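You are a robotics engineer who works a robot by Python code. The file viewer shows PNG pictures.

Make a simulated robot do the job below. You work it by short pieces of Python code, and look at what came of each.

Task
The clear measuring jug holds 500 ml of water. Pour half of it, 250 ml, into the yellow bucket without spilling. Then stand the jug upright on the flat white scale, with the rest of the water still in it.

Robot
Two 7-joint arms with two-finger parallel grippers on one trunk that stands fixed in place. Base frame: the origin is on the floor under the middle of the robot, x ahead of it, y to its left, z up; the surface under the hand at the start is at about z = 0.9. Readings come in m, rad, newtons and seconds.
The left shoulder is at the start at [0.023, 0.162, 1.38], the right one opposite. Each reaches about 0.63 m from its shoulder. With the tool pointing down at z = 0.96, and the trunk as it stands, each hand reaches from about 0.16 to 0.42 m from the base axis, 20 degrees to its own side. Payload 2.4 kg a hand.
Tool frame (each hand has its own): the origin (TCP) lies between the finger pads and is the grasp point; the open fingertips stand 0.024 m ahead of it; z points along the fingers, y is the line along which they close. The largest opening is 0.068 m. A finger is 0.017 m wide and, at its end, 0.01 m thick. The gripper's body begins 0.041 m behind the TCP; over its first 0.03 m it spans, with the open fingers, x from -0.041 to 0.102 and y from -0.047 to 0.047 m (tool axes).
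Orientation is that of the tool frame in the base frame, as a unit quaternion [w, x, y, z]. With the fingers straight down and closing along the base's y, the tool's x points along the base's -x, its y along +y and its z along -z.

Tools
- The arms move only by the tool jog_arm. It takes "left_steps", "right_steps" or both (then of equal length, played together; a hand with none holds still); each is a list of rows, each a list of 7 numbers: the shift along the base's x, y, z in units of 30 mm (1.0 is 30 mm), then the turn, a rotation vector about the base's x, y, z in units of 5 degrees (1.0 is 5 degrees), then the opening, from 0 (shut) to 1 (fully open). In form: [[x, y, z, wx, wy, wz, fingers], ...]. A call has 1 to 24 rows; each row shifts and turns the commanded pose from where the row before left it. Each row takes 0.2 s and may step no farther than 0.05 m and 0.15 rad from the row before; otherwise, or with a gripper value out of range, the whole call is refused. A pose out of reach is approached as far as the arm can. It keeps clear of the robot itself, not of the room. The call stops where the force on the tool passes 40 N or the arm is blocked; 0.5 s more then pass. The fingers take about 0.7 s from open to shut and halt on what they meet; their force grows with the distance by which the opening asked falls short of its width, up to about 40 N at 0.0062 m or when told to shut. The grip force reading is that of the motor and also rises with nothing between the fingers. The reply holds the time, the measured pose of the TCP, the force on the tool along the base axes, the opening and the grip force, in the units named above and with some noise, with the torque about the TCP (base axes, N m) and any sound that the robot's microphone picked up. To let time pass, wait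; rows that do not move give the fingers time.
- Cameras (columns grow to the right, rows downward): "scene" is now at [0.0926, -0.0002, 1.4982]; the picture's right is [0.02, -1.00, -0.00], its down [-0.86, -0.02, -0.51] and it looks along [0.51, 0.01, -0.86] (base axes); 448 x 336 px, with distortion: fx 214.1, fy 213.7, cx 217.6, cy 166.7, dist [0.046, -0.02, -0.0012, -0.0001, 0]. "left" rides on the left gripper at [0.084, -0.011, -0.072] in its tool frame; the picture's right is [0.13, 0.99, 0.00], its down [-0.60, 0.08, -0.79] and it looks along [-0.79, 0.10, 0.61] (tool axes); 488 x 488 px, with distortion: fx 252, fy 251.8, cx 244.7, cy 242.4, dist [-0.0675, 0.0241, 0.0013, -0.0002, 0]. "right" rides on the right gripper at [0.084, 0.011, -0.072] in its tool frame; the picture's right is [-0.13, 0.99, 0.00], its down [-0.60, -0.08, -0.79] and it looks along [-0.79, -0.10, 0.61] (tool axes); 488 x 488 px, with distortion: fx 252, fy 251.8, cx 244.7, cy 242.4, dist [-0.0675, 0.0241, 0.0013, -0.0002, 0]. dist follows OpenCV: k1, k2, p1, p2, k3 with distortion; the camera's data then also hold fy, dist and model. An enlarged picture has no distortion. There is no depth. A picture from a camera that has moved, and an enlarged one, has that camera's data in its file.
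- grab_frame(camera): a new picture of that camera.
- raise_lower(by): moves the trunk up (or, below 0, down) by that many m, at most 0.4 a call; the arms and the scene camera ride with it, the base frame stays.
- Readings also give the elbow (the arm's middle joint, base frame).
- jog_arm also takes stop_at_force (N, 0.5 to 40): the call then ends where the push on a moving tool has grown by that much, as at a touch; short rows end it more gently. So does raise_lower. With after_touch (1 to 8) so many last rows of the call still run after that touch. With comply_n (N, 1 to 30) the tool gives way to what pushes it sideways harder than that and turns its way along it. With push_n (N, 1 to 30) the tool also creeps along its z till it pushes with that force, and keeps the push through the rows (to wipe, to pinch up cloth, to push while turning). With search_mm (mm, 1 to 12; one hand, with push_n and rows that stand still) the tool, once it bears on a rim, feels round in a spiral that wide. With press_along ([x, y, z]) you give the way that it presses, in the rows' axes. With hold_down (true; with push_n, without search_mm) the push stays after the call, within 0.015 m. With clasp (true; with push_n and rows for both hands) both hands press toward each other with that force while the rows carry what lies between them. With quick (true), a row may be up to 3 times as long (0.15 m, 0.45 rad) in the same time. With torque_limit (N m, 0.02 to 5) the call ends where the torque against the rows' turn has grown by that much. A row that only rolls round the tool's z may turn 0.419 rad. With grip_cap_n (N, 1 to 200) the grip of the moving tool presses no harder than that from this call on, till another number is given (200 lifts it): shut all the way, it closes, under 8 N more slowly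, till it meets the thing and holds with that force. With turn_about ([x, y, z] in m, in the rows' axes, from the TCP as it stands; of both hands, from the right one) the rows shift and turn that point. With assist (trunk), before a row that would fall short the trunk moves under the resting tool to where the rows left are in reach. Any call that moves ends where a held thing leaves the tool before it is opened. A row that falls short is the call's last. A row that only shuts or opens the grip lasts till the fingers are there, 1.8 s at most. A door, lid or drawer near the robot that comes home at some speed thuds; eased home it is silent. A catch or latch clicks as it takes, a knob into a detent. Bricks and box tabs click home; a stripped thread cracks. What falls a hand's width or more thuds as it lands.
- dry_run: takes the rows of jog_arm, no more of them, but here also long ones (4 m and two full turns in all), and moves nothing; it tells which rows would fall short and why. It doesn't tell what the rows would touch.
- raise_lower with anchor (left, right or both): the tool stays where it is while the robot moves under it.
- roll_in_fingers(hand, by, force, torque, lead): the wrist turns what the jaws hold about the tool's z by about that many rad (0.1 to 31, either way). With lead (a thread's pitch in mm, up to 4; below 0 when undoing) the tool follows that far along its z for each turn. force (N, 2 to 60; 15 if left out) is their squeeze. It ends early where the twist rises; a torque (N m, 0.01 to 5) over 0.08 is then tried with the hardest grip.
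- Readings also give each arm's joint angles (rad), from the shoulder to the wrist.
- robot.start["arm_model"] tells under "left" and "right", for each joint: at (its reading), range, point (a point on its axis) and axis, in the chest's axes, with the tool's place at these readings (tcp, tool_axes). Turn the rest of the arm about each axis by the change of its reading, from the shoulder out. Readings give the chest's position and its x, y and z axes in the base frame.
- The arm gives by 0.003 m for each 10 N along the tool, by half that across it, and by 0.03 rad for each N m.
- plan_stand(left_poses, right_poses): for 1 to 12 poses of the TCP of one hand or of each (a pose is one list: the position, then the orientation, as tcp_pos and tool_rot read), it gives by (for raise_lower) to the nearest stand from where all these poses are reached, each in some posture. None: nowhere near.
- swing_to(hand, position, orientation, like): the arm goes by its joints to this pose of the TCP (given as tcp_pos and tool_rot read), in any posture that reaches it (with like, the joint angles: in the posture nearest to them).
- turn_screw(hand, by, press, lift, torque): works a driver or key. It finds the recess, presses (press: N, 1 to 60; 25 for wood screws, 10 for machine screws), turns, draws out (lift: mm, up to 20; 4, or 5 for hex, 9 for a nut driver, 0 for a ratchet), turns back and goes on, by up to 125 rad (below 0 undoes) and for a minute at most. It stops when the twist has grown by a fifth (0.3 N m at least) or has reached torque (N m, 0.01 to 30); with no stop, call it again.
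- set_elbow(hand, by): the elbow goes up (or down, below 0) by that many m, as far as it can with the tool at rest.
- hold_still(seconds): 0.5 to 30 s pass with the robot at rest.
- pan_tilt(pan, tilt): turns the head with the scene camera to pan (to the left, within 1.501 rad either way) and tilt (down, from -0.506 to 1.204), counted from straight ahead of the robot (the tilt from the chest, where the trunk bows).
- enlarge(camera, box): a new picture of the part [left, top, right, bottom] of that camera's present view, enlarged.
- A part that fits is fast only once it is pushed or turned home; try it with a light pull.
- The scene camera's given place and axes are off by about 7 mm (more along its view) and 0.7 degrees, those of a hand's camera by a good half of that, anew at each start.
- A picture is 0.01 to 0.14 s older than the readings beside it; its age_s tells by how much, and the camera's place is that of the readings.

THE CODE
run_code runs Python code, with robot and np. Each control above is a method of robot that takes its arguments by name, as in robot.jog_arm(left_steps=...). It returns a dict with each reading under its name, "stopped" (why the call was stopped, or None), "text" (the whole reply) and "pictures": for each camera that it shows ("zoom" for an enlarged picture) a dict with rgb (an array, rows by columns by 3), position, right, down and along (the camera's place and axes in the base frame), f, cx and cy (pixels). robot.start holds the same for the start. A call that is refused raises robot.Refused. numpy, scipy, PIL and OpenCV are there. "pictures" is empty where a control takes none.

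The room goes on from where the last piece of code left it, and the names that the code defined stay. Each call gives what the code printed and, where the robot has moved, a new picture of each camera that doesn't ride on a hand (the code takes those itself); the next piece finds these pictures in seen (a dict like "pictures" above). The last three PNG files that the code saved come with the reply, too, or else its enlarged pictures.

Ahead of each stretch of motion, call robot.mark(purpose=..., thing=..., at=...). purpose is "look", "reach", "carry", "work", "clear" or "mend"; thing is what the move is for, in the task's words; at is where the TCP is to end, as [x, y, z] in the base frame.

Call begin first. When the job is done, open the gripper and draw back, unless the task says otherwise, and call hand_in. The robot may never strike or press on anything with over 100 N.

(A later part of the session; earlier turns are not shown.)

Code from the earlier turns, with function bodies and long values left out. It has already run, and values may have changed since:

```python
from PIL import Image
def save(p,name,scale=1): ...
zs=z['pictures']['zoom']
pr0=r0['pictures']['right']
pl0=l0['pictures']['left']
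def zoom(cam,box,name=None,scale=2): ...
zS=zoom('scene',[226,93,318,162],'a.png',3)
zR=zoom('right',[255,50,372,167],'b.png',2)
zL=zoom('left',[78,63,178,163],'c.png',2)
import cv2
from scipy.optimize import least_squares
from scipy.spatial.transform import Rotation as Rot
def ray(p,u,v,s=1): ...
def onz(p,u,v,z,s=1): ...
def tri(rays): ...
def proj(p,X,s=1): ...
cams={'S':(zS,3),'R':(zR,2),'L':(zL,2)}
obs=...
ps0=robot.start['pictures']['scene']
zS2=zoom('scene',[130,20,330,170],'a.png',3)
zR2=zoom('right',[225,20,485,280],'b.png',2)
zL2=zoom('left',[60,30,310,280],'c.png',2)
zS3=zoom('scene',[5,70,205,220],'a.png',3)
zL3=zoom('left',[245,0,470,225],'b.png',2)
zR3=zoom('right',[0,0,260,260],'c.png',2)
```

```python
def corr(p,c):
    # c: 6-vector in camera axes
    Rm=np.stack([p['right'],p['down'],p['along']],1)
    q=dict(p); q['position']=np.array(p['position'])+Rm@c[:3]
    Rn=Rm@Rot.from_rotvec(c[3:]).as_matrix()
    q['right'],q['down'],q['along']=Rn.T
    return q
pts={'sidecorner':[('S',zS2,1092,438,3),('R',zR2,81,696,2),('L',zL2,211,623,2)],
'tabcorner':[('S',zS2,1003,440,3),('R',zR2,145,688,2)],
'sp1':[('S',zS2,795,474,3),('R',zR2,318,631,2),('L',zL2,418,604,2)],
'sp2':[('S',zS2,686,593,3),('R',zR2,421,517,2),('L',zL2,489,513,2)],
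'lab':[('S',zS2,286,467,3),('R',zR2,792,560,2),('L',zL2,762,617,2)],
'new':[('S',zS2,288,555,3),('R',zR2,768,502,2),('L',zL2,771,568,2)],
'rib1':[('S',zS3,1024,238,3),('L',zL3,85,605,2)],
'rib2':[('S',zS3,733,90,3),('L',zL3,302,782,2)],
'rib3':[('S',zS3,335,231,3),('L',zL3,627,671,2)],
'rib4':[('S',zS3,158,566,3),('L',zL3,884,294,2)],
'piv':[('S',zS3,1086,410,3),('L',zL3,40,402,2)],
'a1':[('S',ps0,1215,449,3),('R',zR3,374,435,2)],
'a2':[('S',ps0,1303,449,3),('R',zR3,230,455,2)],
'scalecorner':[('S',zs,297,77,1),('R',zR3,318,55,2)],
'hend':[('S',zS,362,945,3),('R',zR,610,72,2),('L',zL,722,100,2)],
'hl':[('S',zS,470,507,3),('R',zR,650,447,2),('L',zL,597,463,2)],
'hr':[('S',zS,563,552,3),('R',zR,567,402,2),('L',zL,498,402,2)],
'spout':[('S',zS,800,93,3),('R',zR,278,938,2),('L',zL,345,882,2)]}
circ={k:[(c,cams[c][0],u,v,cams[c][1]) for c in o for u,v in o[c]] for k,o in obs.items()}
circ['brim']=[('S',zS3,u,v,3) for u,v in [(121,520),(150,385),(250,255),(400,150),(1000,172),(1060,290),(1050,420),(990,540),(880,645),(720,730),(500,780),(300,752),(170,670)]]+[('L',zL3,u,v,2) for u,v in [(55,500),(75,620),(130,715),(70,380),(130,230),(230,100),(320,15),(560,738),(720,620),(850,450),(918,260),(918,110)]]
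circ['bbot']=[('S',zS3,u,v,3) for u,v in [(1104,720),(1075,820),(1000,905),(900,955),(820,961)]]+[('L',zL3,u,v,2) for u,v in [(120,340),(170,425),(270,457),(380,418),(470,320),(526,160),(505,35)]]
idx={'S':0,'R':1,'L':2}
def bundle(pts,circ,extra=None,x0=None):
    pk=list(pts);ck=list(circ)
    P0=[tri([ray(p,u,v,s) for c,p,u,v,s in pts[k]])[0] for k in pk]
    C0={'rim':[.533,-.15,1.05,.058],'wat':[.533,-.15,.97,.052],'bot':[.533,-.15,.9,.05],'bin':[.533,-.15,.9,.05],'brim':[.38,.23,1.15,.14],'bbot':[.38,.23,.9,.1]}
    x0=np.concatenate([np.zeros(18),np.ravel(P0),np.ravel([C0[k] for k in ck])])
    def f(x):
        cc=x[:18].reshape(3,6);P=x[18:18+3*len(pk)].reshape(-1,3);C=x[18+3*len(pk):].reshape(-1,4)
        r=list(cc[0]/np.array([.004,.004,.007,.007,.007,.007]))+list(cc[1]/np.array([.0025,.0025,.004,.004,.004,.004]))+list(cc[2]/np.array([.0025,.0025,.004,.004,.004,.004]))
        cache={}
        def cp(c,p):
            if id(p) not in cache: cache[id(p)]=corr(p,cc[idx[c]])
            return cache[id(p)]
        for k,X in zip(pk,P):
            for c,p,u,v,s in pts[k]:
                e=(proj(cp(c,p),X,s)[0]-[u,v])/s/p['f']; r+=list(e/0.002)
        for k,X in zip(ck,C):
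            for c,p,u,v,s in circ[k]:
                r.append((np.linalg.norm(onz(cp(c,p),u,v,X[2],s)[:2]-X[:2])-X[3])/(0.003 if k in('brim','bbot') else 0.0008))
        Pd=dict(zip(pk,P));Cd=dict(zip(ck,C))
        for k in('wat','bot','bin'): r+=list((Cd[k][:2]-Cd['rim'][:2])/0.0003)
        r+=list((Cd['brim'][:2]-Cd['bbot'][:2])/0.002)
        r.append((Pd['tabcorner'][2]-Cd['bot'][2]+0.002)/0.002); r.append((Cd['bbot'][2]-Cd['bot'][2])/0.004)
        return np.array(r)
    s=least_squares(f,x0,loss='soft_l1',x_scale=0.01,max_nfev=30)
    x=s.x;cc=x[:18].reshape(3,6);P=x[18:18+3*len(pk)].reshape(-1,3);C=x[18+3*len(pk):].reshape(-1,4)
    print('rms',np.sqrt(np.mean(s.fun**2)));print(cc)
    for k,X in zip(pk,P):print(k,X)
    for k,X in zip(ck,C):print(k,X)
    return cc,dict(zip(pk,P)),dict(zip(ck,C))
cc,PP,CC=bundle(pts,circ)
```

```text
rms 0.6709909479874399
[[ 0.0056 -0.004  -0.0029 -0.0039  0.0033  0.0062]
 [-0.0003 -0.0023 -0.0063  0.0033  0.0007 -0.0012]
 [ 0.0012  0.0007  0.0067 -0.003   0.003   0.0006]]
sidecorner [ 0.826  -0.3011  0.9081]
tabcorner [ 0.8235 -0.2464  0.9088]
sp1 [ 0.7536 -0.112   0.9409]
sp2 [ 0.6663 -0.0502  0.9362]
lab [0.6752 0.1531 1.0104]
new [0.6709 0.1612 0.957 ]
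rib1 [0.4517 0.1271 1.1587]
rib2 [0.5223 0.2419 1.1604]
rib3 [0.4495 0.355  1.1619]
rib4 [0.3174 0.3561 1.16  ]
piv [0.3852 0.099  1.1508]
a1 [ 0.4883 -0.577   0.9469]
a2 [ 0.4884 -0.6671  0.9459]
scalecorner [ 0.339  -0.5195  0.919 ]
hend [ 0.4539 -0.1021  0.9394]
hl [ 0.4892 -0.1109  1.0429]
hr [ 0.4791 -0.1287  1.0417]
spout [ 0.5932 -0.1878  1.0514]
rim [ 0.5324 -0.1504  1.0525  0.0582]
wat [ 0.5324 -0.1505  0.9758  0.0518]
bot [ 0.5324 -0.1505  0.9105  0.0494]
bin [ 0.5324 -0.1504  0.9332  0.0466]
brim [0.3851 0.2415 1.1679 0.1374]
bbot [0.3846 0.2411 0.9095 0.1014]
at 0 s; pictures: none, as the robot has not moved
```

```python
for i in range(4):
    h=robot.hold_still(seconds=2)
    print(h['right_ft_force'],h['right_torque'],h['left_ft_force'])
print(h['text'])
cS=lambda p:corr(p,cc[0]); cR=lambda p:corr(p,cc[1]); cL=lambda p:corr(p,cc[2])
J=CC['rim'][:2].copy(); yaw0=np.radians(-31.6)
es=np.array([np.cos(yaw0),np.sin(yaw0),0]); et=np.array([-np.sin(yaw0),np.cos(yaw0),0])
def onplane(p,u,v,s,off):
    o,d=ray(p,u,v,s); J3=np.r_[J,0]
    t=(off-(o-J3)@et)/(d@et); X=o+t*d-J3
    return np.array([X@es,X[2]])
print('right edge (inner)',[onplane(cR(zR),u,v,2,-0.0095) for u,v in [(567,402),(620,325),(660,255),(672,215),(668,192),(630,148),(585,90)]])
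print('left edge (outer)',[onplane(cR(zR),u,v,2,0.0095) for u,v in [(650,447),(700,380),(745,305),(767,240),(755,192),(700,130),(640,68),(610,52)]])
for u,v in [(48,69),(300,72),(388,284),(98,280),(75,129),(103,129),(123,204),(118,237),(345,150)]:
    print(onz(cS(zs),u,v,0.922))
```

```text
[0.4, -0.5, 0.0] [0.02, -0.01, 0.01] [0.1, -0.2, -0.6]
[-0.5, 0.7, 0.3] [-0.03, -0.04, 0.01] [-0.3, 0.8, 0.4]
[0.5, 0.0, 0.2] [0.0, 0.02, -0.02] [0.2, -0.5, -0.4]
[0.6, 0.0, 0.5] [-0.01, 0.0, -0.02] [-0.1, -0.4, 0.3]
clock: 8.0
left_tcp_pos: [0.3187, 0.0735, 1.4749]
left_tool_rot: [-0.001, 0.0, 1.0, 0.0]
left_ft_force: [-0.1, -0.4, 0.3]
left_mean force: [0.08, 0.1, -0.22]
left_torque: [0.03, 0.01, 0.03]
left_gripper_width: 0.0679
left_grasp_force: 0.1
left_joint angles: [2.32, 0.393, -1.571, 1.279, 2.182, -2.011, 1.026]
left_elbow: [0.1981, 0.2298, 1.5345]
right_tcp_pos: [0.3811, -0.2465, 1.4027]
right_tool_rot: [0.0, 0.001, 1.0, 0.0]
right_ft_force: [0.6, 0.0, 0.5]
right_mean force: [-0.1, 0.06, -0.06]
right_torque: [-0.01, 0.0, -0.02]
right_gripper_width: 0.068
right_grasp_force: 0.0
right_joint angles: [2.098, 0.782, -1.592, 1.201, -1.34, 2.016, -2.67]
right_elbow: [0.1855, -0.3118, 1.4734]
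trunk travel left (down, up): [-0.593, 0.257]
chest position: [0.0101, -0.0012, 1.3803]
chest axes: [[0.9999, 0.0, -0.0164], [0.0, 1.0, 0.001], [0.0164, -0.001, 0.9999]]
head pan, tilt: [0.019, 1.031]
right edge (inner) [array([-0.057 ,  1.0408]), array([-0.0731,  1.042 ]), array([-0.0857,  1.0397]), array([-0.0911,  1.034 ]), array([-0.0927,  1.026 ]), array([-0.0912,  0.9962]), array([-0.0898,  0.955 ])]
left edge (outer) [array([-0.0583,  1.0461]), array([-0.0728,  1.0474]), array([-0.0866,  1.0448]), array([-0.0958,  1.0363]), array([-0.0988,  1.0189]), array([-0.0972,  0.9774]), array([-0.0946,  0.9272]), array([-0.0915,  0.9044])]
[ 0.3413 -0.3135  0.922 ]
[ 0.3408 -0.5297  0.922 ]
[ 0.1719 -0.5245  0.922 ]
[ 0.1723 -0.31    0.922 ]
[ 0.2881 -0.3229  0.922 ]
[ 0.2883 -0.3461  0.922 ]
[ 0.2279 -0.3448  0.922 ]
[ 0.2031 -0.3337  0.922 ]
[ 0.2729 -0.5378  0.922 ]
at 8 s; pictures: scene
```

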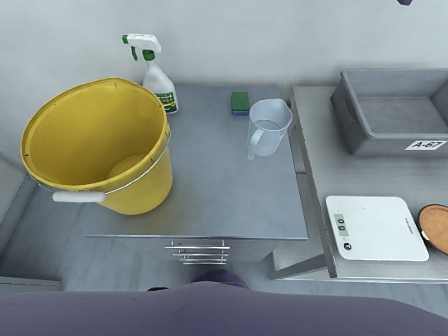

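```python
AM=robot.start['arm_model']
CH0=np.array(robot.start['chest position']); CA0=np.array(robot.start['chest axes']).T
def fk(hand,q,ch=CH0,ca=CA0,full=False):
    m=AM[hand]; R=np.eye(3); t=np.zeros(3); P=[]
    for i in range(7):
        a=np.array(m['axis'][i]);a=a/np.linalg.norm(a);p=np.array(m['point'][i])
        P.append(ch+ca@(R@p+t))
        Ri=Rot.from_rotvec(a*(q[i]-m['at'][i])).as_matrix()
        t=t+R@(p-Ri@p);R=R@Ri
    pos=ch+ca@(R@np.array(m['tcp'])+t); Rt=ca@R@np.array(m['tool_axes']).T
    return (pos,Rt,np.array(P)) if full else (pos,Rt)
print(fk('right',robot.start['right_joint angles']))
def toolR(yaw,pitch,up=True):
    y,p=np.radians([yaw,pitch])
    z=np.array([np.cos(y)*np.cos(p),np.sin(y)*np.cos(p),-np.sin(p)])
    x=np.array([np.cos(y)*np.sin(p),np.sin(y)*np.sin(p),np.cos(p)])*(1 if up else -1)
    return np.stack([x,np.cross(z,x),z],1)
def quat(R): 
    q=Rot.from_matrix(R).as_quat(); return [float(q[3]),float(q[0]),float(q[1]),float(q[2])]
def q2R(q): return Rot.from_quat([q[1],q[2],q[3],q[0]]).as_matrix()
def ik(hand,pos,R,dz=0,q0=None,w=0.01):
    rg=np.array(AM[hand]['range']); mid=rg.mean(1); hw=(rg[:,1]-rg[:,0])/2
    def f(q):
        p,Rt=fk(hand,q,CH0+[0,0,dz])
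        return np.r_[(p-pos)*5,Rot.from_matrix(Rt@R.T).as_rotvec(),w*((q-mid)/hw)**3]
    s=least_squares(f,np.clip(q0,rg[:,0]+1e-3,rg[:,1]-1e-3),bounds=(rg[:,0],rg[:,1]),max_nfev=60)
    return s.x,np.linalg.norm(s.fun[:6]),np.min(np.minimum(s.x-rg[:,0],rg[:,1]-s.x))
B=np.array([0.385,0.241]); SC=np.array([0.256,-0.432]); RG=0.086
def d2(y): return np.array([np.cos(np.radians(y)),np.sin(np.radians(y))])
def pourpose(yaw,tilt,lip,pitch,up):
    t=np.radians(tilt); a=0.158*np.cos(t)+0.012*np.sin(t); b=-0.158*np.sin(t)+0.012*np.cos(t)
    return np.r_[lip[:2]-a*d2(yaw),lip[2]-b],toolR(yaw,pitch+tilt,up)
def ps(hand,poses):
    try:
        r=robot.plan_stand(**{hand+'_poses':[[float(v) for v in p]+quat(R) for p,R in poses]}); return r['text']
    except robot.Refused as e: return 'refused '+str(e)
for hand in('right','left'):
  for pitch in (5,20):
    up=True
    g=(np.r_[J-RG*es[:2],1.04],toolR(-31.6,pitch,up))
    print(hand,pitch,'grasp',ps(hand,[g]))
    for yaw in ((60,90) if hand=='right' else (20,50)):
        print('  pour',yaw,ps(hand,[pourpose(yaw,t,np.r_[B-[0.02,0.02],z],pitch,up) for t,z in((0,1.34),(45,1.28),(70,1.22))]))
    for yaw in ((-50,-80) if hand=='right' else (-80,-90)):
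        print('  scale',yaw,ps(hand,[(np.r_[SC-RG*d2(yaw),1.055],toolR(yaw,pitch,up))]))
```

```text
(array([ 0.3748, -0.2462,  1.4067]), array([[-1.    ,  0.0018,  0.0023],
       [ 0.0018,  1.    , -0.0002],
       [-0.0023, -0.0003, -1.    ]]))
right 5 grasp by: -0.2
  pour 60 by: 0.2
  pour 90 by: None
  scale -50 by: 0.0
  scale -80 by: 0.0
right 20 grasp by: -0.2
  pour 60 by: None
  pour 90 by: None
  scale -50 by: 0.0
  scale -80 by: 0.0
left 5 grasp by: -0.2
  pour 20 by: None
  pour 50 by: -0.1
  scale -80 by: None
  scale -90 by: None
left 20 grasp by: -0.2
  pour 20 by: None
  pour 50 by: 0.1
  scale -80 by: None
  scale -90 by: None
at 8 s; pictures: scene
```

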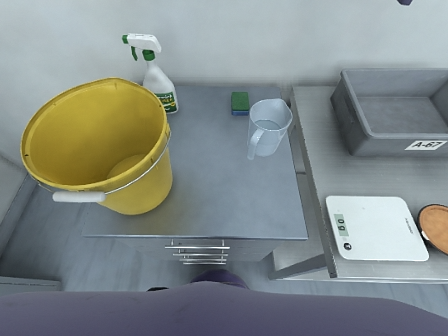

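```python
import time
rng=np.random.default_rng(0)
rgR=np.array(AM['right']['range'])
def sols(pos,R,dz,n=8,hand='right'):
    rg=np.array(AM[hand]['range']);out=[];best=9
    for i in range(n):
        q,e,m=ik(hand,pos,R,dz,rng.uniform(rg[:,0],rg[:,1])*0.8); best=min(best,e)
        if e<0.005 and not any(np.abs(q-o[0]).max()<0.5 for o in out): out.append((q,m))
    return sorted(out,key=lambda o:-o[1]),best
def show(name,pos,R,dz,n=8):
    o,b=sols(pos,R,dz,n); print(name,dz,'err %.3f'%b)
    for q,m in o[:3]: print('     ',np.round(q,2),'m %.2f'%m,'elbow',np.round(fk('right',q,CH0+[0,0,dz],full=True)[2][3],3))
t0=time.time()
for up in (True,False):
    show(f'grasp up={up}',np.r_[J-RG*es[:2],1.04],toolR(-31.6,5,up),-0.15)
for yaw in (45,60,75):
    for t,z in((0,1.34),(70,1.22)):
        show(f'pour {yaw} {t}',*pourpose(yaw,t,np.r_[B,z],0,True),0.12)
show('scale',np.r_[SC-RG*d2(-50),1.055],toolR(-50,5,True),-0.1)
print(time.time()-t0)
```

```text
grasp up=True -0.15 err 0.000
      [ 0.53  0.12 -0.81  1.5  -0.99 -1.39 -1.8 ] m 0.52 elbow [ 0.158 -0.171  1.031]
      [ 0.44  0.01 -0.64  1.5   2.02  1.26  1.26] m 0.41 elbow [ 0.141 -0.149  1.021]
grasp up=False -0.15 err 0.000
      [ 0.5   0.09 -0.76  1.51 -1.02 -1.35  1.31] m 0.49 elbow [ 0.153 -0.165  1.028]
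      [ 0.45  0.03 -0.67  1.5   2.04  1.28 -1.87] m 0.43 elbow [ 0.144 -0.153  1.022]
pour 45 0 0.12 err 0.000
      [ 0.59  0.3  -1.5   2.08 -0.78 -0.86 -1.85] m 0.43 elbow [ 0.154 -0.209  1.303]
      [ 0.52  0.3  -1.43  2.08  2.37  0.81  1.23] m 0.43 elbow [ 0.141 -0.208  1.295]
      [-0.31 -0.2  -0.68  2.08  0.35 -0.46  2.46] m 0.20 elbow [-0.03  -0.097  1.275]
pour 45 70 0.12 err 0.000
      [ 1.7  -0.33 -1.63  1.1  -1.65  1.26  0.67] m 0.07 elbow [ 0.24  -0.06   1.524]
pour 60 0 0.12 err 0.000
      [ 0.91  0.52 -1.62  2.01  2.3   0.5   1.74] m 0.50 elbow [ 0.196 -0.258  1.362]
      [ 0.07  0.12 -0.65  2.01 -2.28  0.53 -0.65] m 0.50 elbow [ 0.059 -0.175  1.263]
      [ 0.01  0.03 -0.57  2.01  0.91 -0.62  2.35] m 0.43 elbow [ 0.045 -0.154  1.261]
pour 60 70 0.12 err 0.000
      [ 1.67 -0.27 -1.61  1.07 -1.57  1.23  0.3 ] m 0.13 elbow [ 0.246 -0.073  1.52 ]
pour 75 0 0.12 err 0.000
      [ 0.63  0.46 -1.03  1.73 -1.12  0.34 -1.26] m 0.78 elbow [ 0.164 -0.247  1.325]
      [ 1.21  0.53 -1.82  1.73 -1.97 -0.36 -0.01] m 0.75 elbow [ 0.226 -0.262  1.416]
      [ 0.43  0.3  -0.74  1.73  1.68 -0.58  2.04] m 0.71 elbow [ 0.136 -0.217  1.295]
pour 75 70 0.12 err 0.000
      [ 1.65 -0.28 -1.58  0.91 -1.46  1.24 -0.13] m 0.13 elbow [ 0.246 -0.072  1.515]
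      [ 1.49 -0.3  -1.29  0.91  1.36 -1.41  3.  ] m 0.00 elbow [ 0.245 -0.068  1.487]
scale -0.1 err 0.000
      [-0.77  0.17  0.29  2.3   2.01  0.78  1.5 ] m 0.21 elbow [-0.124 -0.209  1.097]
      [-0.78  0.21  0.27  2.3  -1.14 -0.82 -1.62] m 0.21 elbow [-0.125 -0.219  1.1  ]
      [-0.79  1.12 -0.26  2.3  -0.93 -1.68 -1.11] m 0.21 elbow [-0.038 -0.375  1.186]
3.5792274475097656
at 8 s; pictures: none, as the robot has not moved
```

```python
def stretch(z,name,scale):
    a=np.asarray(z['rgb']).astype(float); lo,hi=np.percentile(a,[1,99.5]); a=np.clip((a-lo)/(hi-lo),0,1)*255
    save({'rgb':a},name,scale)
zS4=zoom('scene',[228,120,288,165]); stretch(zS4,'a.png',3)
zR4=zoom('right',[305,50,365,110]); stretch(zR4,'b.png',2)
zL4=zoom('left',[115,63,170,118]); stretch(zL4,'c.png',2)
```

```text
at 8 s; pictures: a.png, b.png, c.png
```

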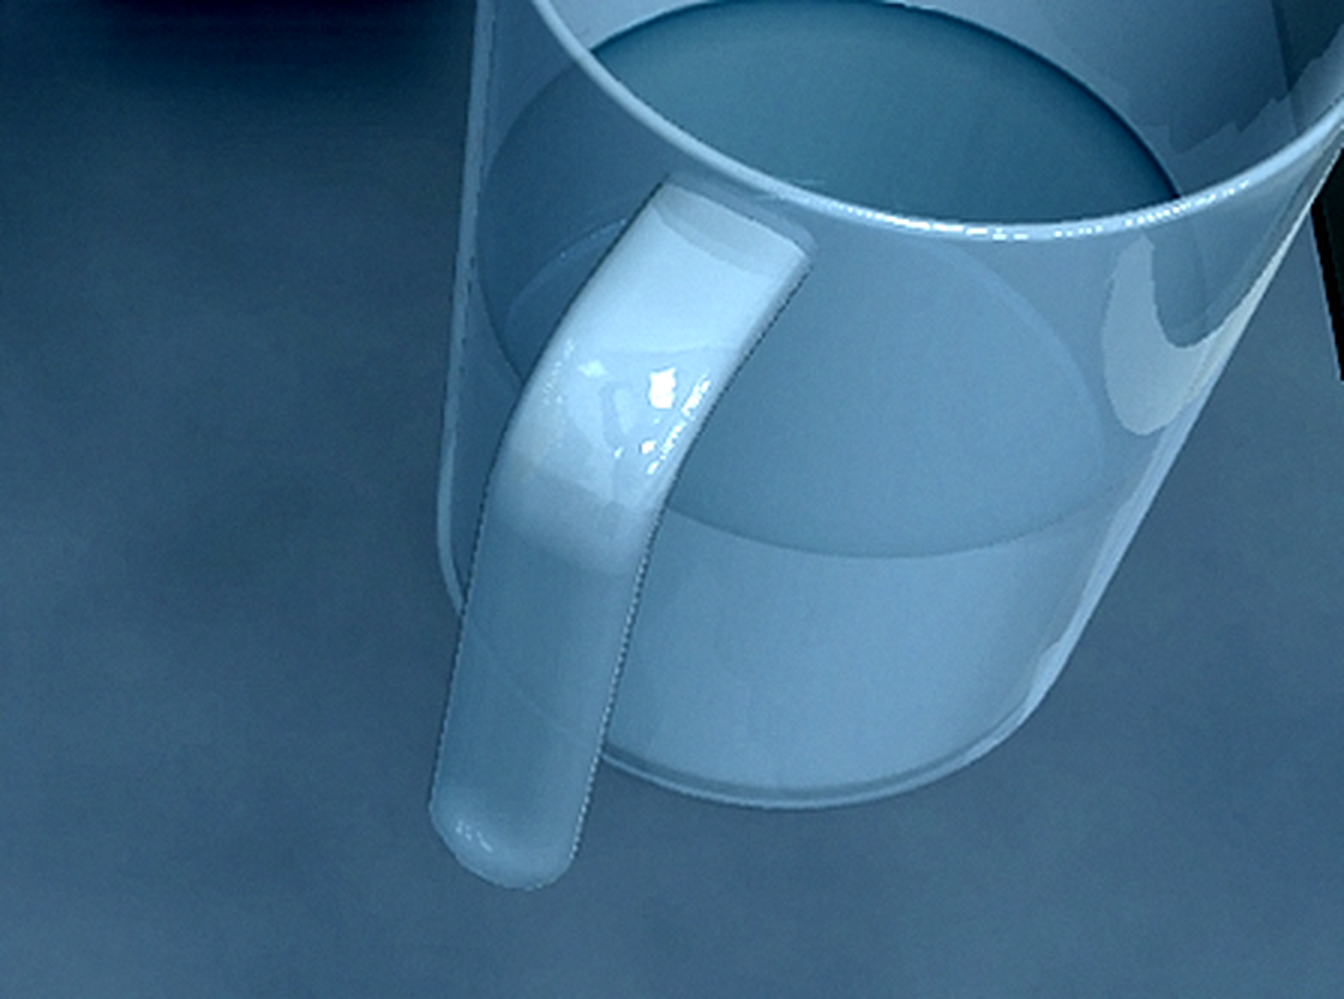

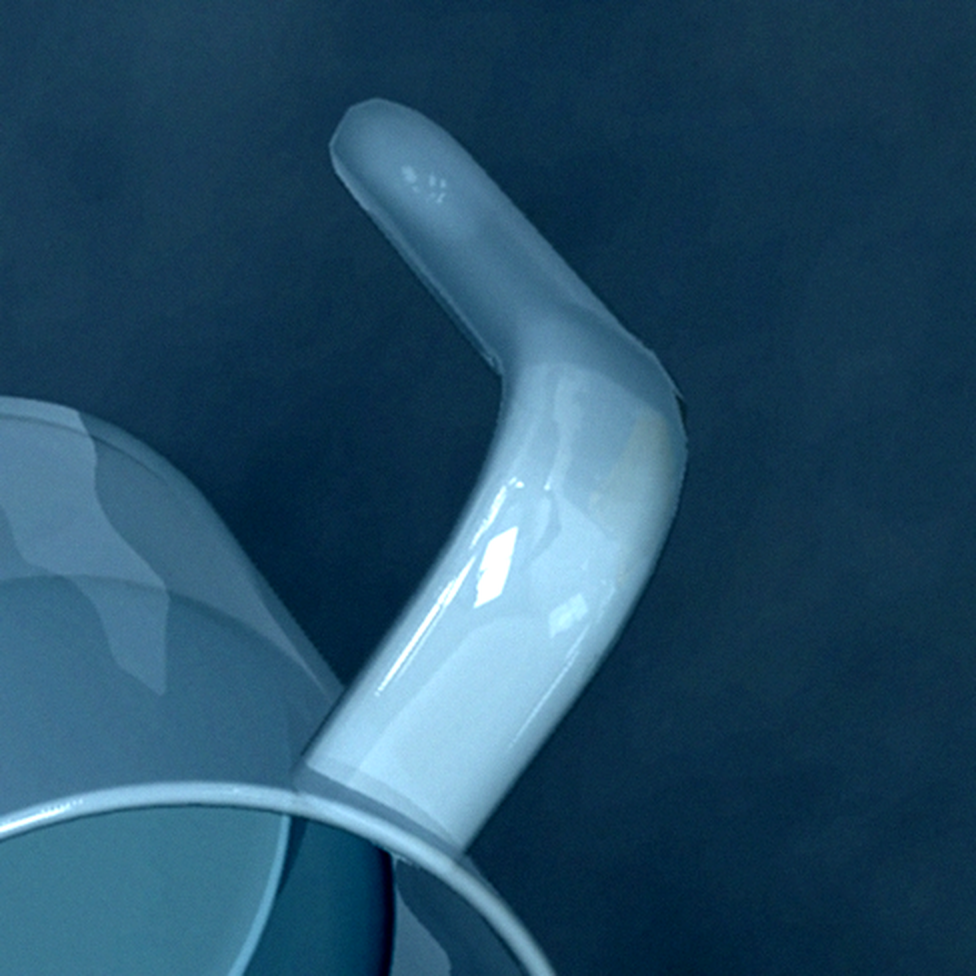

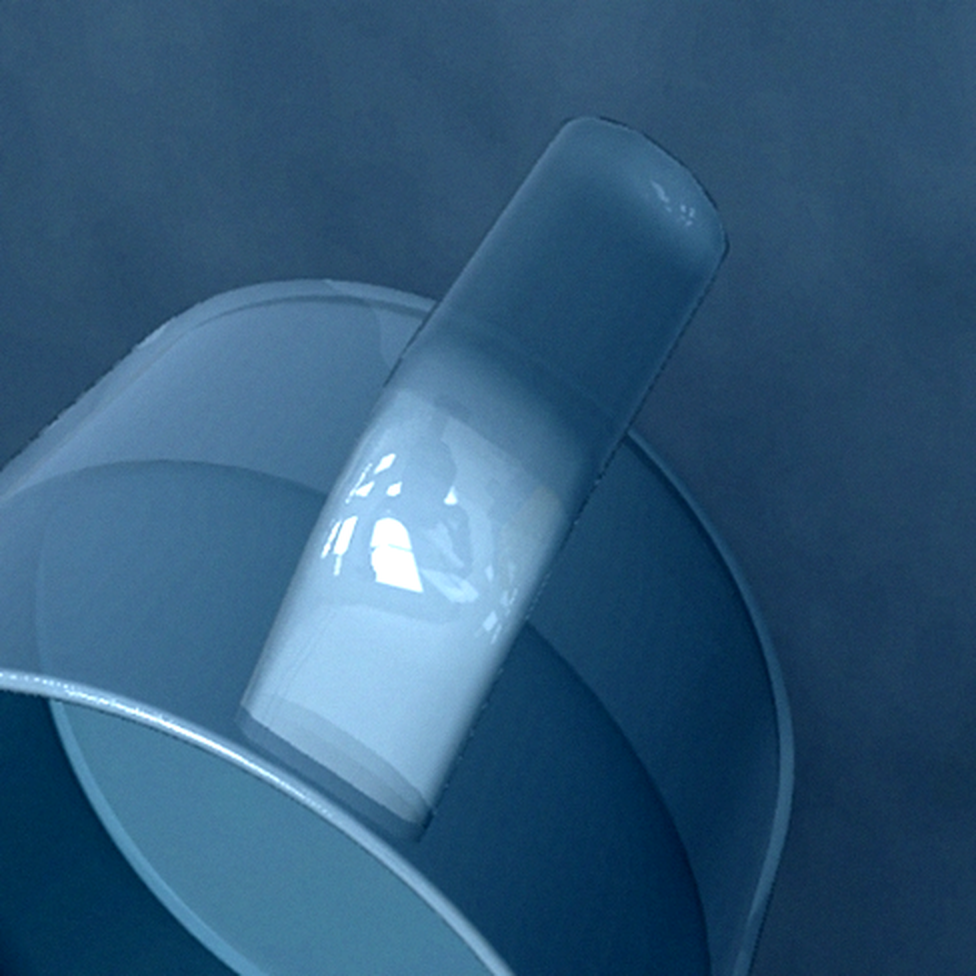

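```python
for pitch in (-10,0,8):
  for yaw in (40,50,60,70):
    print('c',pitch,yaw,[ps('right',[pourpose(yaw,t,np.r_[B+off*d2(yaw),z],pitch,True) for t,z in((0,1.34),(45,1.28),(72,1.22))]) for off in (0.0,0.025)])
def jugR(yaw,tilt): return (Rot.from_euler('z',yaw,degrees=True)*Rot.from_euler('y',tilt,degrees=True)).as_matrix()
def poseb(yaw,tilt,lip,up=True):
    Rj=jugR(yaw,tilt); return lip+Rj@np.array([-0.166,0,-0.055]),Rj@toolR(90,0,up)
print('b grasp',ps('right',[poseb(-31.6,0,np.r_[J+0.072*es[:2],1.052])]))
for yaw in (-20,0,20,40):
    print('b',yaw,[ps('right',[poseb(yaw,t,np.r_[B+off*d2(yaw),z]) for t,z in((0,1.34),(45,1.28),(72,1.22))]) for off in (0.0,0.025)])
for yaw in (-30,-60,-90,-110):
    print('b scale',yaw,ps('right',[poseb(yaw,0,np.r_[SC+0.072*d2(yaw),1.065])]))
```

```text
c -10 40 ['by: 0.1', 'by: 0.1']
c -10 50 ['by: 0.1', 'by: 0.1']
c -10 60 ['by: 0.1', 'by: 0.1']
c -10 70 ['by: 0.1', 'by: None']
c 0 40 ['by: None', 'by: None']
c 0 50 ['by: 0.1', 'by: None']
c 0 60 ['by: 0.1', 'by: None']
c 0 70 ['by: None', 'by: None']
c 8 40 ['by: None', 'by: None']
c 8 50 ['by: None', 'by: None']
c 8 60 ['by: None', 'by: None']
c 8 70 ['by: None', 'by: None']
b grasp by: -0.3
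b -20 ['by: 0.0', 'by: 0.0']
b 0 ['by: 0.0', 'by: 0.0']
b 20 ['by: 0.0', 'by: 0.0']
b 40 ['by: None', 'by: None']
b scale -30 by: -0.4
b scale -60 by: -0.2
b scale -90 by: -0.1
b scale -110 by: -0.1
at 8 s; pictures: scene
```

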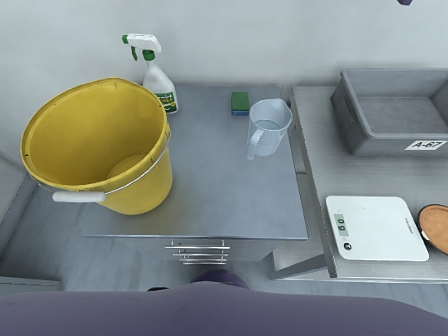

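```python
RL=Rot.from_euler('z',-40,degrees=True).as_matrix()@q2R(robot.start['left_tool_rot'])
def P7(p,R): return [float(v) for v in p]+quat(R)
for pitch in (-5,0):
  for yaw in (45,55,65):
    o=[]
    for off in (0.0,0.015,0.03):
        rp=[P7(*pourpose(yaw,t,np.r_[B+off*d2(yaw),z],pitch,True)) for t,z in((0,1.34),(45,1.28),(72,1.22))]
        o.append(robot.plan_stand(right_poses=rp,left_poses=[P7([0.25,0.42,1.55],RL)]*3)['text'])
    print(pitch,yaw,o)
def rows_path(poses,p0,R0,g):
    rows=[];p=np.array(p0,float);R=R0
    for i,(pn,Rn) in enumerate(poses):
        rows.append([float(v) for v in np.r_[(pn-p)/0.03,np.degrees(Rot.from_matrix(Rn@R.T).as_rotvec())/5,g[i] if np.ndim(g) else g]]);p,R=np.array(pn),Rn
    return rows
def ease(n): 
    s=np.arange(1,n+1)/n; return s*s*(3-2*s)
def line(p0,R0,p1,R1,n,e=True):
    rv=Rot.from_matrix(R1@R0.T).as_rotvec();p0=np.array(p0);p1=np.array(p1)
    return [(p0+(p1-p0)*s,Rot.from_rotvec(rv*s).as_matrix()@R0) for s in (ease(n) if e else np.arange(1,n+1)/n)]
pL=np.array(h['left_tcp_pos']);RL0=q2R(h['left_tool_rot'])
for tgt in ([0.25,0.42,1.45],[0.30,0.42,1.45]):
  for a in (-40,-20,0):
    R1=Rot.from_euler('z',a,degrees=True).as_matrix()@RL0
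    print(tgt,a,robot.dry_run(left_steps=rows_path(line(pL,RL0,tgt,R1,12),pL,RL0,1))['text'], ik('left',np.array(tgt),R1,0,np.array(h['left_joint angles'])))
for dz in(-0.15,-0.2):
    for back in (0.07,0):
        print(dz,back,ik('right',np.r_[J-(RG+back)*es[:2],1.04+back*0.3],toolR(-31.6,-3),dz,np.array([0.53,0.12,-0.81,1.5,-0.99,-1.39,-1.8])))
```

```text
-5 45 ['by: 0.2', 'by: 0.2', 'by: None']
-5 55 ['by: 0.2', 'by: 0.2', 'by: None']
-5 65 ['by: 0.2', 'by: None', 'by: None']
0 45 ['by: 0.2', 'by: None', 'by: None']
0 55 ['by: 0.2', 'by: None', 'by: None']
0 65 ['by: None', 'by: None', 'by: None']
[0.25, 0.42, 1.45] -40 left hand would fall short: row 7, 8, 9, 10, 11, 12 (row 7: the arm would meet the robot's body; short by 0.011 m and 0.017 rad; another posture of the arm reaches the last pose; with assist the robot looks for a place from which the rows are in reach) (array([ 2.9587,  1.0797, -2.5656,  1.1537,  1.9042, -2.0071, -0.8418]), np.float64(0.09154249979990874), np.float64(4.440892098500626e-16))
[0.25, 0.42, 1.45] -20 left hand would fall short: row 8, 9, 10, 11, 12 (row 8: the arm would meet the robot's body; short by 0.037 m and 0.035 rad; another posture of the arm reaches the last pose; with assist the robot looks for a place from which the rows are in reach) (array([ 2.9582,  1.0796, -2.5656,  1.153 ,  1.9047, -2.0071, -0.493 ]), np.float64(0.0918329410872973), np.float64(4.440892098500626e-16))
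[0.25, 0.42, 1.45] 0 left hand would fall short: row 9, 10, 11, 12 (row 9: joint 1, 6 at its end (1 is at the shoulder); short by 0.029 m and 0.0 rad; another posture of the arm reaches the last pose; with assist the robot looks for a place from which the rows are in reach) (array([ 2.9579,  1.0795, -2.5656,  1.1524,  1.9053, -2.0071, -0.1442]), np.float64(0.09201154806458003), np.float64(4.440892098500626e-16))
[0.3, 0.42, 1.45] -40 every row is in reach (array([ 2.6496,  0.8898, -2.4706,  0.7846,  1.9745, -2.0071, -1.0048]), np.float64(0.00039656871781303766), np.float64(4.0545344859310717e-13))
[0.3, 0.42, 1.45] -20 every row is in reach (array([ 2.6493,  0.8889, -2.4723,  0.7831,  1.9762, -2.0071, -0.6567]), np.float64(0.0003985211849388604), np.float64(3.299582829185965e-13))
[0.3, 0.42, 1.45] 0 left hand would fall short: row 9, 11, 12 (row 9: the arm would meet the robot's body; short by 0.036 m and 0.0 rad; another posture of the arm reaches the last pose; with assist the robot looks for a place from which the rows are in reach) (array([ 2.6491,  0.8882, -2.4735,  0.7818,  1.9777, -2.0071, -0.3085]), np.float64(0.00040054775650195907), np.float64(4.440892098500626e-16))
-0.15 0.07 (array([ 0.3373,  0.0212, -0.8432,  1.6861, -1.3154, -1.438 , -1.8769]), np.float64(6.041103539692918e-05), np.float64(0.4226358054364978))
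-0.15 0 (array([ 0.5131,  0.1095, -0.8299,  1.4198, -1.1609, -1.3416, -1.6817]), np.float64(4.009938238071233e-05), np.float64(0.5108809896042859))
-0.2 0.07 (array([ 0.409 ,  0.0041, -0.8273,  1.8293, -1.2495, -1.4877, -2.0761]), np.float64(7.25543887981544e-05), np.float64(0.40557239742759493))
-0.2 0 (array([ 0.5561,  0.1167, -0.7881,  1.5899, -1.0861, -1.3816, -1.8824]), np.float64(4.526708421323393e-05), np.float64(0.5181679898643979))
at 8 s; pictures: scene
```

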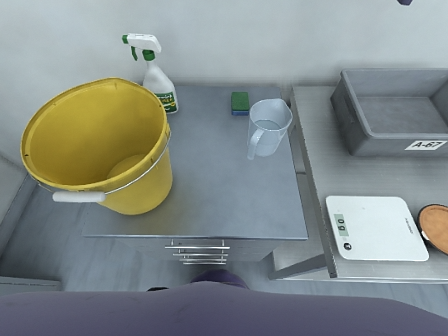

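```python
# interior model
def interior(rb=0.0475,rt=0.0565,H=0.141,sp=0.014,spd=0.035,spw=0.33,d=0.001):
    x,y,z=np.meshgrid(np.arange(-0.06,0.076,d)+d/2,np.arange(-0.06,0.06,d)+d/2,np.arange(0,H,d)+d/2,indexing='ij')
    r=rb+(rt-rb)*z/H+sp*np.clip((z-(H-spd))/spd,0,1)**2*np.exp(-(np.arctan2(y,x)/spw)**2)
    m=np.hypot(x,y)<r
    return x[m],z[m],d**3*1e6,(rt+sp,H)
for sp in (0.014,0.0):
    X,Z,dv,lip=interior(sp=sp)
    print('sp',sp,'full',len(X)*dv,'h500',np.sort(Z)[int(500/dv)])
    zz=np.linspace(0,0.141,100); xx=0.0475+0.009*zz/0.141+sp*np.clip((zz-0.106)/0.035,0,1)**2
    print([(t,int(((Z*np.cos(np.radians(t))-X*np.sin(np.radians(t)))<(zz*np.cos(np.radians(t))-xx*np.sin(np.radians(t))).max()).sum()*dv),int(((Z*np.cos(np.radians(t))-X*np.sin(np.radians(t)))<(lip[1]*np.cos(np.radians(t))-lip[0]*np.sin(np.radians(t)))).sum()*dv)) for t in range(40,75,3)])
for pitch in (-5,0):
  for yaw in (45,55,65):
    print(pitch,yaw,[ps('right',[pourpose(yaw,66,np.r_[B+off*d2(yaw),1.23],pitch,True)]) for off in (0,0.015,0.03,0.045)])
```

```text
sp 0.014 full 1206.474 h500 0.0645
[(40, 658, 658), (43, 603, 603), (46, 543, 543), (49, 478, 478), (52, 409, 408), (55, 344, 338), (58, 285, 272), (61, 231, 212), (64, 185, 158), (67, 144, 110), (70, 108, 70), (73, 78, 37)]
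sp 0.0 full 1200.84 h500 0.0645
[(40, 761, 761), (43, 716, 716), (46, 668, 668), (49, 614, 614), (52, 556, 556), (55, 491, 491), (58, 424, 424), (61, 359, 359), (64, 298, 298), (67, 240, 240), (70, 187, 187), (73, 138, 138)]
-5 45 ['by: 0.1', 'by: 0.1', 'by: 0.1', 'by: 0.1']
-5 55 ['by: 0.1', 'by: 0.1', 'by: 0.1', 'by: 0.1']
-5 65 ['by: 0.1', 'by: 0.1', 'by: 0.1', 'by: None']
0 45 ['by: 0.1', 'by: 0.1', 'by: 0.1', 'by: None']
0 55 ['by: 0.2', 'by: 0.1', 'by: 0.1', 'by: None']
0 65 ['by: 0.2', 'by: 0.2', 'by: 0.1', 'by: None']
at 8 s; pictures: scene
```

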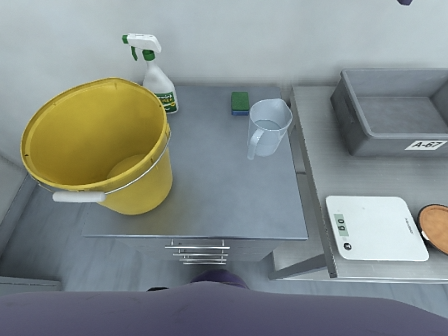

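```python
pre=np.r_[J-(RG+0.055)*es[:2],1.22]; Rg=toolR(-31.6,-2)
qpre,e,m=ik('right',pre,Rg,0,np.array([0.53,0.12,-0.81,1.5,-0.99,-1.39,-1.8])); print(pre,qpre,e,m)
q0=np.array(h['right_joint angles'])
for s in np.linspace(0,1,9):
    p,R,P=fk('right',q0+(qpre-q0)*s,full=True); print(p,R[:,2],P[3])
print(ps('right',[(pre,Rg)]),ps('right',[(np.r_[J-RG*es[:2],1.21],Rg)]))
```

```text
[ 0.4123 -0.0765  1.22  ] [ 0.3866  0.0386 -0.8218  1.693  -1.244  -1.4351 -1.9104] 5.8414831369202146e-05 0.44001196453479463
[ 0.3749 -0.2464  1.4076] [ 0.0026  0.0003 -1.    ] [ 0.1877 -0.3123  1.4726]
[ 0.4334 -0.1554  1.3582] [ 0.1945  0.2504 -0.9484] [ 0.2153 -0.2942  1.442 ]
[ 0.4614 -0.0573  1.3263] [ 0.2992  0.561  -0.7718] [ 0.2349 -0.2752  1.4034]
[0.4663 0.0268 1.3188] [ 0.3556  0.8138 -0.4597] [ 0.2446 -0.2555  1.3593]
[0.463  0.0774 1.3311] [ 0.4375  0.8968 -0.0652] [ 0.2428 -0.2353  1.3127]
[0.4635 0.0836 1.3452] [0.5949 0.7503 0.2885] [ 0.2293 -0.2146  1.2668]
[0.4667 0.0483 1.3377] [0.7979 0.3933 0.4569] [ 0.2046 -0.1938  1.2248]
[ 0.4567 -0.0129  1.2941] [ 0.9308 -0.0783  0.3572] [ 0.1702 -0.173   1.1897]
[ 0.4123 -0.0766  1.22  ] [ 0.8513 -0.5237  0.0349] [ 0.1281 -0.1523  1.1638]
by: 0.0 by: 0.0
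at 8 s; pictures: scene
```

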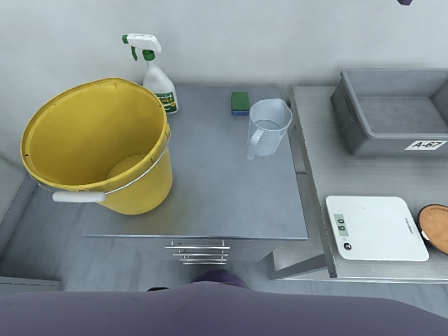

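```python
pR=np.array(h['right_tcp_pos']);RR0=q2R(h['right_tool_rot'])
def app(n,mode):
    out=[]
    for s in np.arange(1,n+1)/n:
        if mode==0: R=toolR(180-211.6*s,90-92*s)
        elif mode==1: R=toolR(-180+148.4*s,90-92*s)
        else: R=Rot.from_rotvec(Rot.from_matrix(Rg@RR0.T).as_rotvec()*s).as_matrix()@RR0
        out.append((pR+(pre-pR)*s,R))
    return out
rest=[(np.r_[J-RG*es[:2],1.21],Rg)]+[pourpose(50,t,np.r_[B+off*d2(50),z-0.13],-2,True) for t,z,off in((5,1.34,0.02),(25,1.30,0.02),(45,1.27,0.02),(66,1.23,0.02))]
for mode in range(3):
    r=robot.dry_run(right_steps=rows_path(app(10,mode)+rest,pR,RR0,1)); print(mode,r['text'],r.keys())
    q=q0.copy()
    for p,R in app(20,mode): q,e,m=ik('right',p,R,0,q); print('   ',np.round(q,2),round(e,3))
```

```text
0 right hand would fall short: row 8, 9, 10, 11, 12, 13, 14, 15 (row 8: joint 5 at its end (1 is at the shoulder); short by 0.007 m and 0.105 rad; another posture of the arm reaches the last pose; with assist the robot looks for a place from which the rows are in reach) dict_keys(['stopped', 'text', 'right hand would fall short', 'pictures'])
    [ 2.21  0.69 -1.94  1.1  -1.12  1.9  -2.57] 0.0
    [ 2.18  0.64 -1.97  1.02 -1.05  1.92 -2.41] 0.0
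    [ 2.13  0.61 -1.97  0.95 -0.98  1.93 -2.24] 0.0
    [ 2.09  0.61 -1.95  0.92 -0.91  1.92 -2.06] 0.0
    [ 2.04  0.64 -1.91  0.93 -0.86  1.88 -1.87] 0.0
    [ 1.98  0.7  -1.83  0.99 -0.83  1.81 -1.66] 0.0
    [ 1.91  0.79 -1.73  1.1  -0.83  1.7  -1.45] 0.0
    [ 1.82  0.88 -1.61  1.24 -0.86  1.56 -1.24] 0.0
    [ 1.69  0.98 -1.46  1.4  -0.92  1.4  -1.04] 0.0
    [ 1.53  1.06 -1.31  1.57 -1.02  1.22 -0.83] 0.0
    [ 1.35  1.12 -1.16  1.75 -1.17  1.02 -0.6 ] 0.0
    [ 1.2   1.17 -1.07  1.91 -1.41  0.82 -0.31] 0.0
    [ 1.07  1.18 -1.02  2.07 -1.81  0.68  0.13] 0.0
    [ 0.58  0.94 -0.5   2.19 -2.29  0.92  0.36] 0.0
    [ 0.37  0.6  -0.31  2.27 -2.68  1.11  0.37] 0.0
    [ 0.17 -0.25  0.12  2.27 -2.86  1.19 -0.44] 0.088
    [ 0.04 -0.4   0.13  2.21 -2.86  0.85 -0.6 ] 0.186
    [-0.06 -0.4   0.06  2.1  -2.86  0.45 -0.64] 0.282
    [-0.09 -0.4   0.01  1.91 -2.86  0.05 -0.7 ] 0.368
    [ 0.39  0.04 -0.82  1.69 -1.24 -1.44 -1.91] 0.0
1 right hand would fall short: row 2, 3, 4, 5, 6, 7, 8, 9, 10, 11, 12, 13, 14, 15 (row 2: the arm would meet the robot's body; short by 0.024 m and 0.297 rad; another posture of the arm reaches the last pose; with assist the robot looks for a place from which the rows are in reach) dict_keys(['stopped', 'text', 'right hand would fall short', 'pictures'])
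    [ 2.2   0.68 -1.91  1.1  -1.16  1.92 -2.87] 0.0
    [ 2.15  0.62 -1.9   1.04 -1.16  1.97 -3.  ] 0.0
    [ 2.09  0.62 -1.82  1.12 -1.22  2.01 -3.  ] 0.067
    [ 2.06  0.6  -1.82  1.21 -1.22  2.01 -3.  ] 0.139
    [ 2.04  0.58 -1.83  1.29 -1.24  2.01 -3.  ] 0.21
    [ 2.03  0.54 -1.85  1.37 -1.26  2.01 -3.  ] 0.277
    [ 2.02  0.5  -1.87  1.44 -1.29  2.01 -3.  ] 0.339
    [ 2.01  0.45 -1.91  1.52 -1.32  2.01 -3.  ] 0.396
    [ 2.    0.4  -1.95  1.59 -1.37  2.01 -3.  ] 0.445
    [ 1.99  0.34 -2.    1.65 -1.42  2.01 -3.  ] 0.486
    [ 1.99  0.27 -2.06  1.72 -1.48  2.01 -3.  ] 0.518
    [ 1.98  0.2  -2.13  1.77 -1.54  2.01 -3.  ] 0.54
    [ 2.1   0.03 -2.38  1.86 -1.57  1.79 -3.  ] 0.547
    [ 2.18 -0.15 -2.57  1.93 -1.61  1.58 -3.  ] 0.526
    [ 2.15 -0.19 -2.57  1.95 -1.7   1.63 -3.  ] 0.498
    [ 2.11 -0.22 -2.57  1.97 -1.79  1.68 -3.  ] 0.471
    [ 2.07 -0.25 -2.57  1.99 -1.87  1.74 -3.  ] 0.448
    [ 2.03 -0.27 -2.57  2.   -1.95  1.81 -3.  ] 0.435
    [ 1.99 -0.29 -2.57  2.01 -2.04  1.87 -3.  ] 0.435
    [ 1.95 -0.3  -2.57  2.01 -2.12  1.93 -3.  ] 0.451
2 right hand would fall short: row 4, 5, 6, 7, 8, 9, 10, 11, 12, 13, 14, 15 (row 4: joint 7 at its end (1 is at the shoulder); short by 0.006 m and 0.07 rad; another posture of the arm reaches the last pose; with assist the robot looks for a place from which the rows are in reach) dict_keys(['stopped', 'text', 'right hand would fall short', 'pictures'])
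    [ 2.24  0.7  -1.93  1.21 -1.22  1.88 -2.78] 0.0
    [ 2.23  0.65 -1.97  1.25 -1.26  1.88 -2.83] 0.0
    [ 2.23  0.6  -2.01  1.29 -1.29  1.87 -2.87] 0.0
    [ 2.22  0.54 -2.05  1.33 -1.33  1.87 -2.91] 0.0
    [ 2.21  0.49 -2.09  1.37 -1.37  1.86 -2.94] 0.0
    [ 2.2   0.43 -2.13  1.41 -1.41  1.85 -2.98] 0.0
    [ 2.16  0.39 -2.11  1.44 -1.49  1.87 -3.  ] 0.001
    [ 2.12  0.35 -2.11  1.5  -1.57  1.9  -3.  ] 0.021
    [ 2.15  0.27 -2.21  1.55 -1.57  1.84 -3.  ] 0.041
    [ 2.17  0.17 -2.32  1.6  -1.57  1.78 -3.  ] 0.059
    [ 2.2   0.06 -2.42  1.64 -1.57  1.7  -3.  ] 0.075
    [ 2.21 -0.06 -2.53  1.68 -1.57  1.63 -3.  ] 0.089
    [ 2.19 -0.13 -2.57  1.71 -1.63  1.62 -3.  ] 0.101
    [ 2.14 -0.16 -2.57  1.74 -1.72  1.66 -3.  ] 0.119
    [ 2.09 -0.18 -2.57  1.78 -1.82  1.72 -3.  ] 0.145
    [ 2.04 -0.2  -2.57  1.82 -1.91  1.78 -3.  ] 0.181
    [ 1.99 -0.21 -2.57  1.86 -2.    1.84 -3.  ] 0.231
    [ 1.96 -0.23 -2.57  1.91 -2.06  1.89 -3.  ] 0.294
    [ 1.95 -0.26 -2.57  1.96 -2.1   1.92 -3.  ] 0.368
    [ 1.95 -0.3  -2.57  2.01 -2.12  1.93 -3.  ] 0.451
at 8 s; pictures: scene
```

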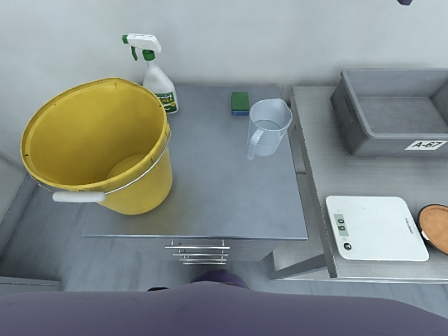

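```python
def brief(r):
    print({k:r[k] for k in r if k.startswith('right_') or k in('stopped','clock','chest position','left_tcp_pos','trunk travel left (down, up)','chest axes')})
robot.mark(purpose='reach',thing='clear measuring jug',at=[float(v) for v in np.r_[J-RG*es[:2],1.04]])
r=robot.swing_to(hand='right',position=[float(v) for v in pre],orientation=quat(Rg),like=[float(v) for v in qpre]); brief(r)
pr1=robot.grab_frame(camera='right')['pictures']['right']; save(pr1,'a.png',2)
```

```text
{'stopped': None, 'clock': 12.6, 'left_tcp_pos': [0.3206, 0.0762, 1.4751], 'right_tcp_pos': [0.412, -0.0762, 1.2191], 'right_tool_rot': [0.193, 0.668, -0.188, 0.693], 'right_ft_force': [-1.1, -0.2, -0.2], 'right_torque': [0.02, 0.02, -0.01], 'right_gripper_width': 0.068, 'right_grasp_force': 0.0, 'right_joint angles': [0.841, 0.278, -1.4, 1.719, -0.766, -1.909, -1.623], 'right_elbow': [0.2003, -0.2053, 1.2233], 'trunk travel left (down, up)': [-0.593, 0.257], 'chest position': [0.0091, 0.0018, 1.3802], 'chest axes': [[0.9999, 0.0, -0.0162], [0.0, 1.0, -0.0003], [0.0162, 0.0003, 0.9999]]}
at 13 s; pictures: scene, a.png
```

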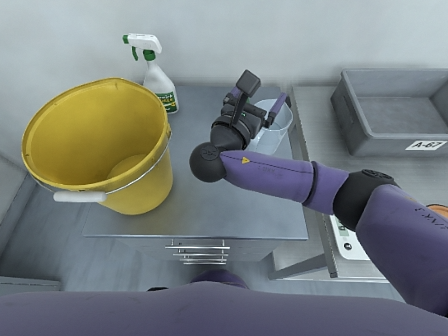

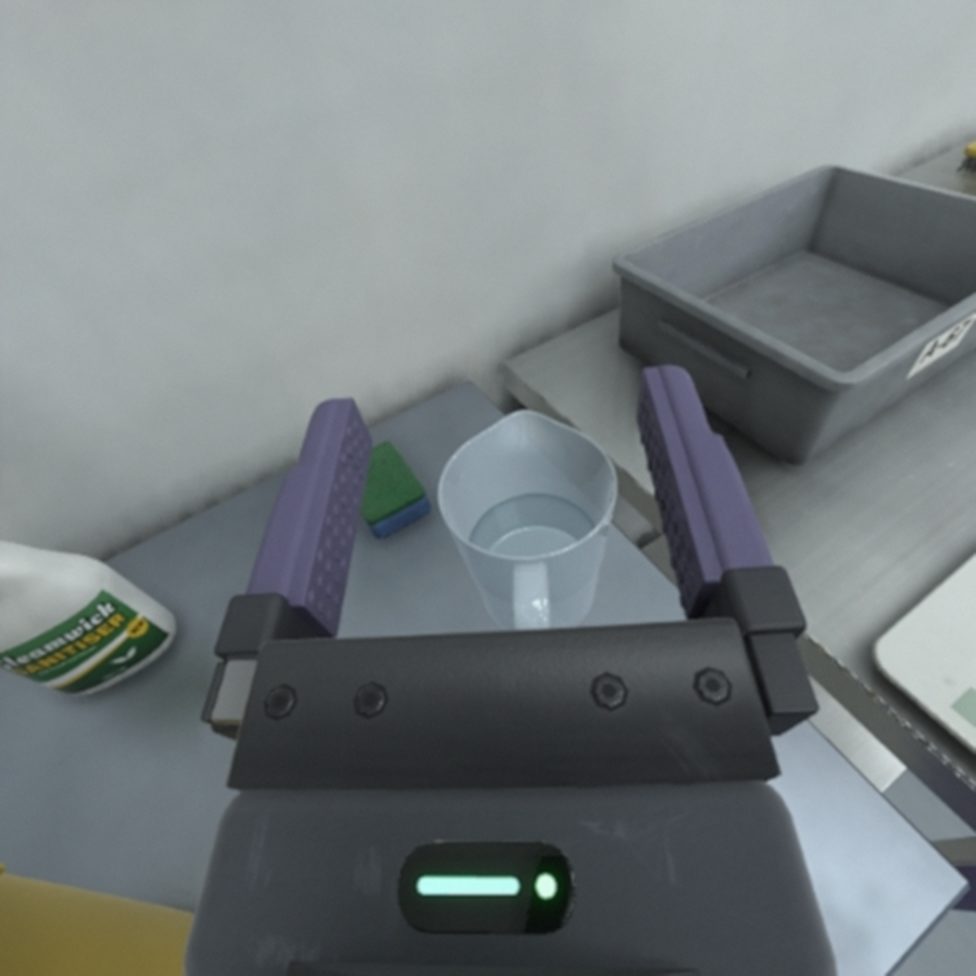

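```python
from PIL import ImageDraw
zR5=zoom('right',[170,175,320,325],'a.png',2)
def overlay(p,name,s,CC=None,PP=None,extra=None):
    im=Image.fromarray(np.asarray(p['rgb']).astype(np.uint8)); im=im.resize((im.width*s,im.height*s),Image.LANCZOS); d=ImageDraw.Draw(im)
    a=np.linspace(0,2*np.pi,50);X=[]
    for k,c in (CC or {}).items(): X+=list(np.c_[c[0]+c[3]*np.cos(a),c[1]+c[3]*np.sin(a),c[2]+0*a])
    X+=list((PP or {}).values())
    if extra is not None: X+=list(extra)
    X=np.array(X); X=X[(X-p['position'])@p['along']>0.02]
    for u,v in proj(p,X,s): 
        if abs(u)<5000 and abs(v)<5000: d.ellipse([u-2,v-2,u+2,v+2],fill='red')
    im.save(name)
overlay(cR(zR5),'b.png',2,{k:CC[k] for k in('rim','wat','bot')},PP)
pR=np.array(r['right_tcp_pos']);RR0=q2R(r['right_tool_rot'])
for dzp in (0.1,0.15):
  for yaw in (45,55):
    rest=[(np.r_[J-RG*es[:2],1.21],Rg)]
    a=pourpose(yaw,5,np.r_[B+0.02*d2(yaw),1.34-dzp],-2,True)
    rest+=line(*rest[0],*a,10,False)+[pourpose(yaw,t,np.r_[B+0.02*d2(yaw),np.interp(t,[5,25,45,66],[1.34,1.30,1.27,1.23])-dzp],-2,True) for t in np.linspace(11,66,10)]
    print(dzp,yaw,robot.dry_run(right_steps=rows_path(rest,pR,RR0,1))['text'])
```

```text
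0.1 45 every row is in reach
0.1 55 right hand would fall short: row 21 (row 21: the arm would meet the other arm; short by 0.01 m and 0.07 rad; the last pose is in reach with the trunk moved by 0.05 m; with assist the robot looks for a place from which the rows are in reach)
0.15 45 every row is in reach
0.15 55 every row is in reach
at 13 s; pictures: scene, a.png, b.png
```

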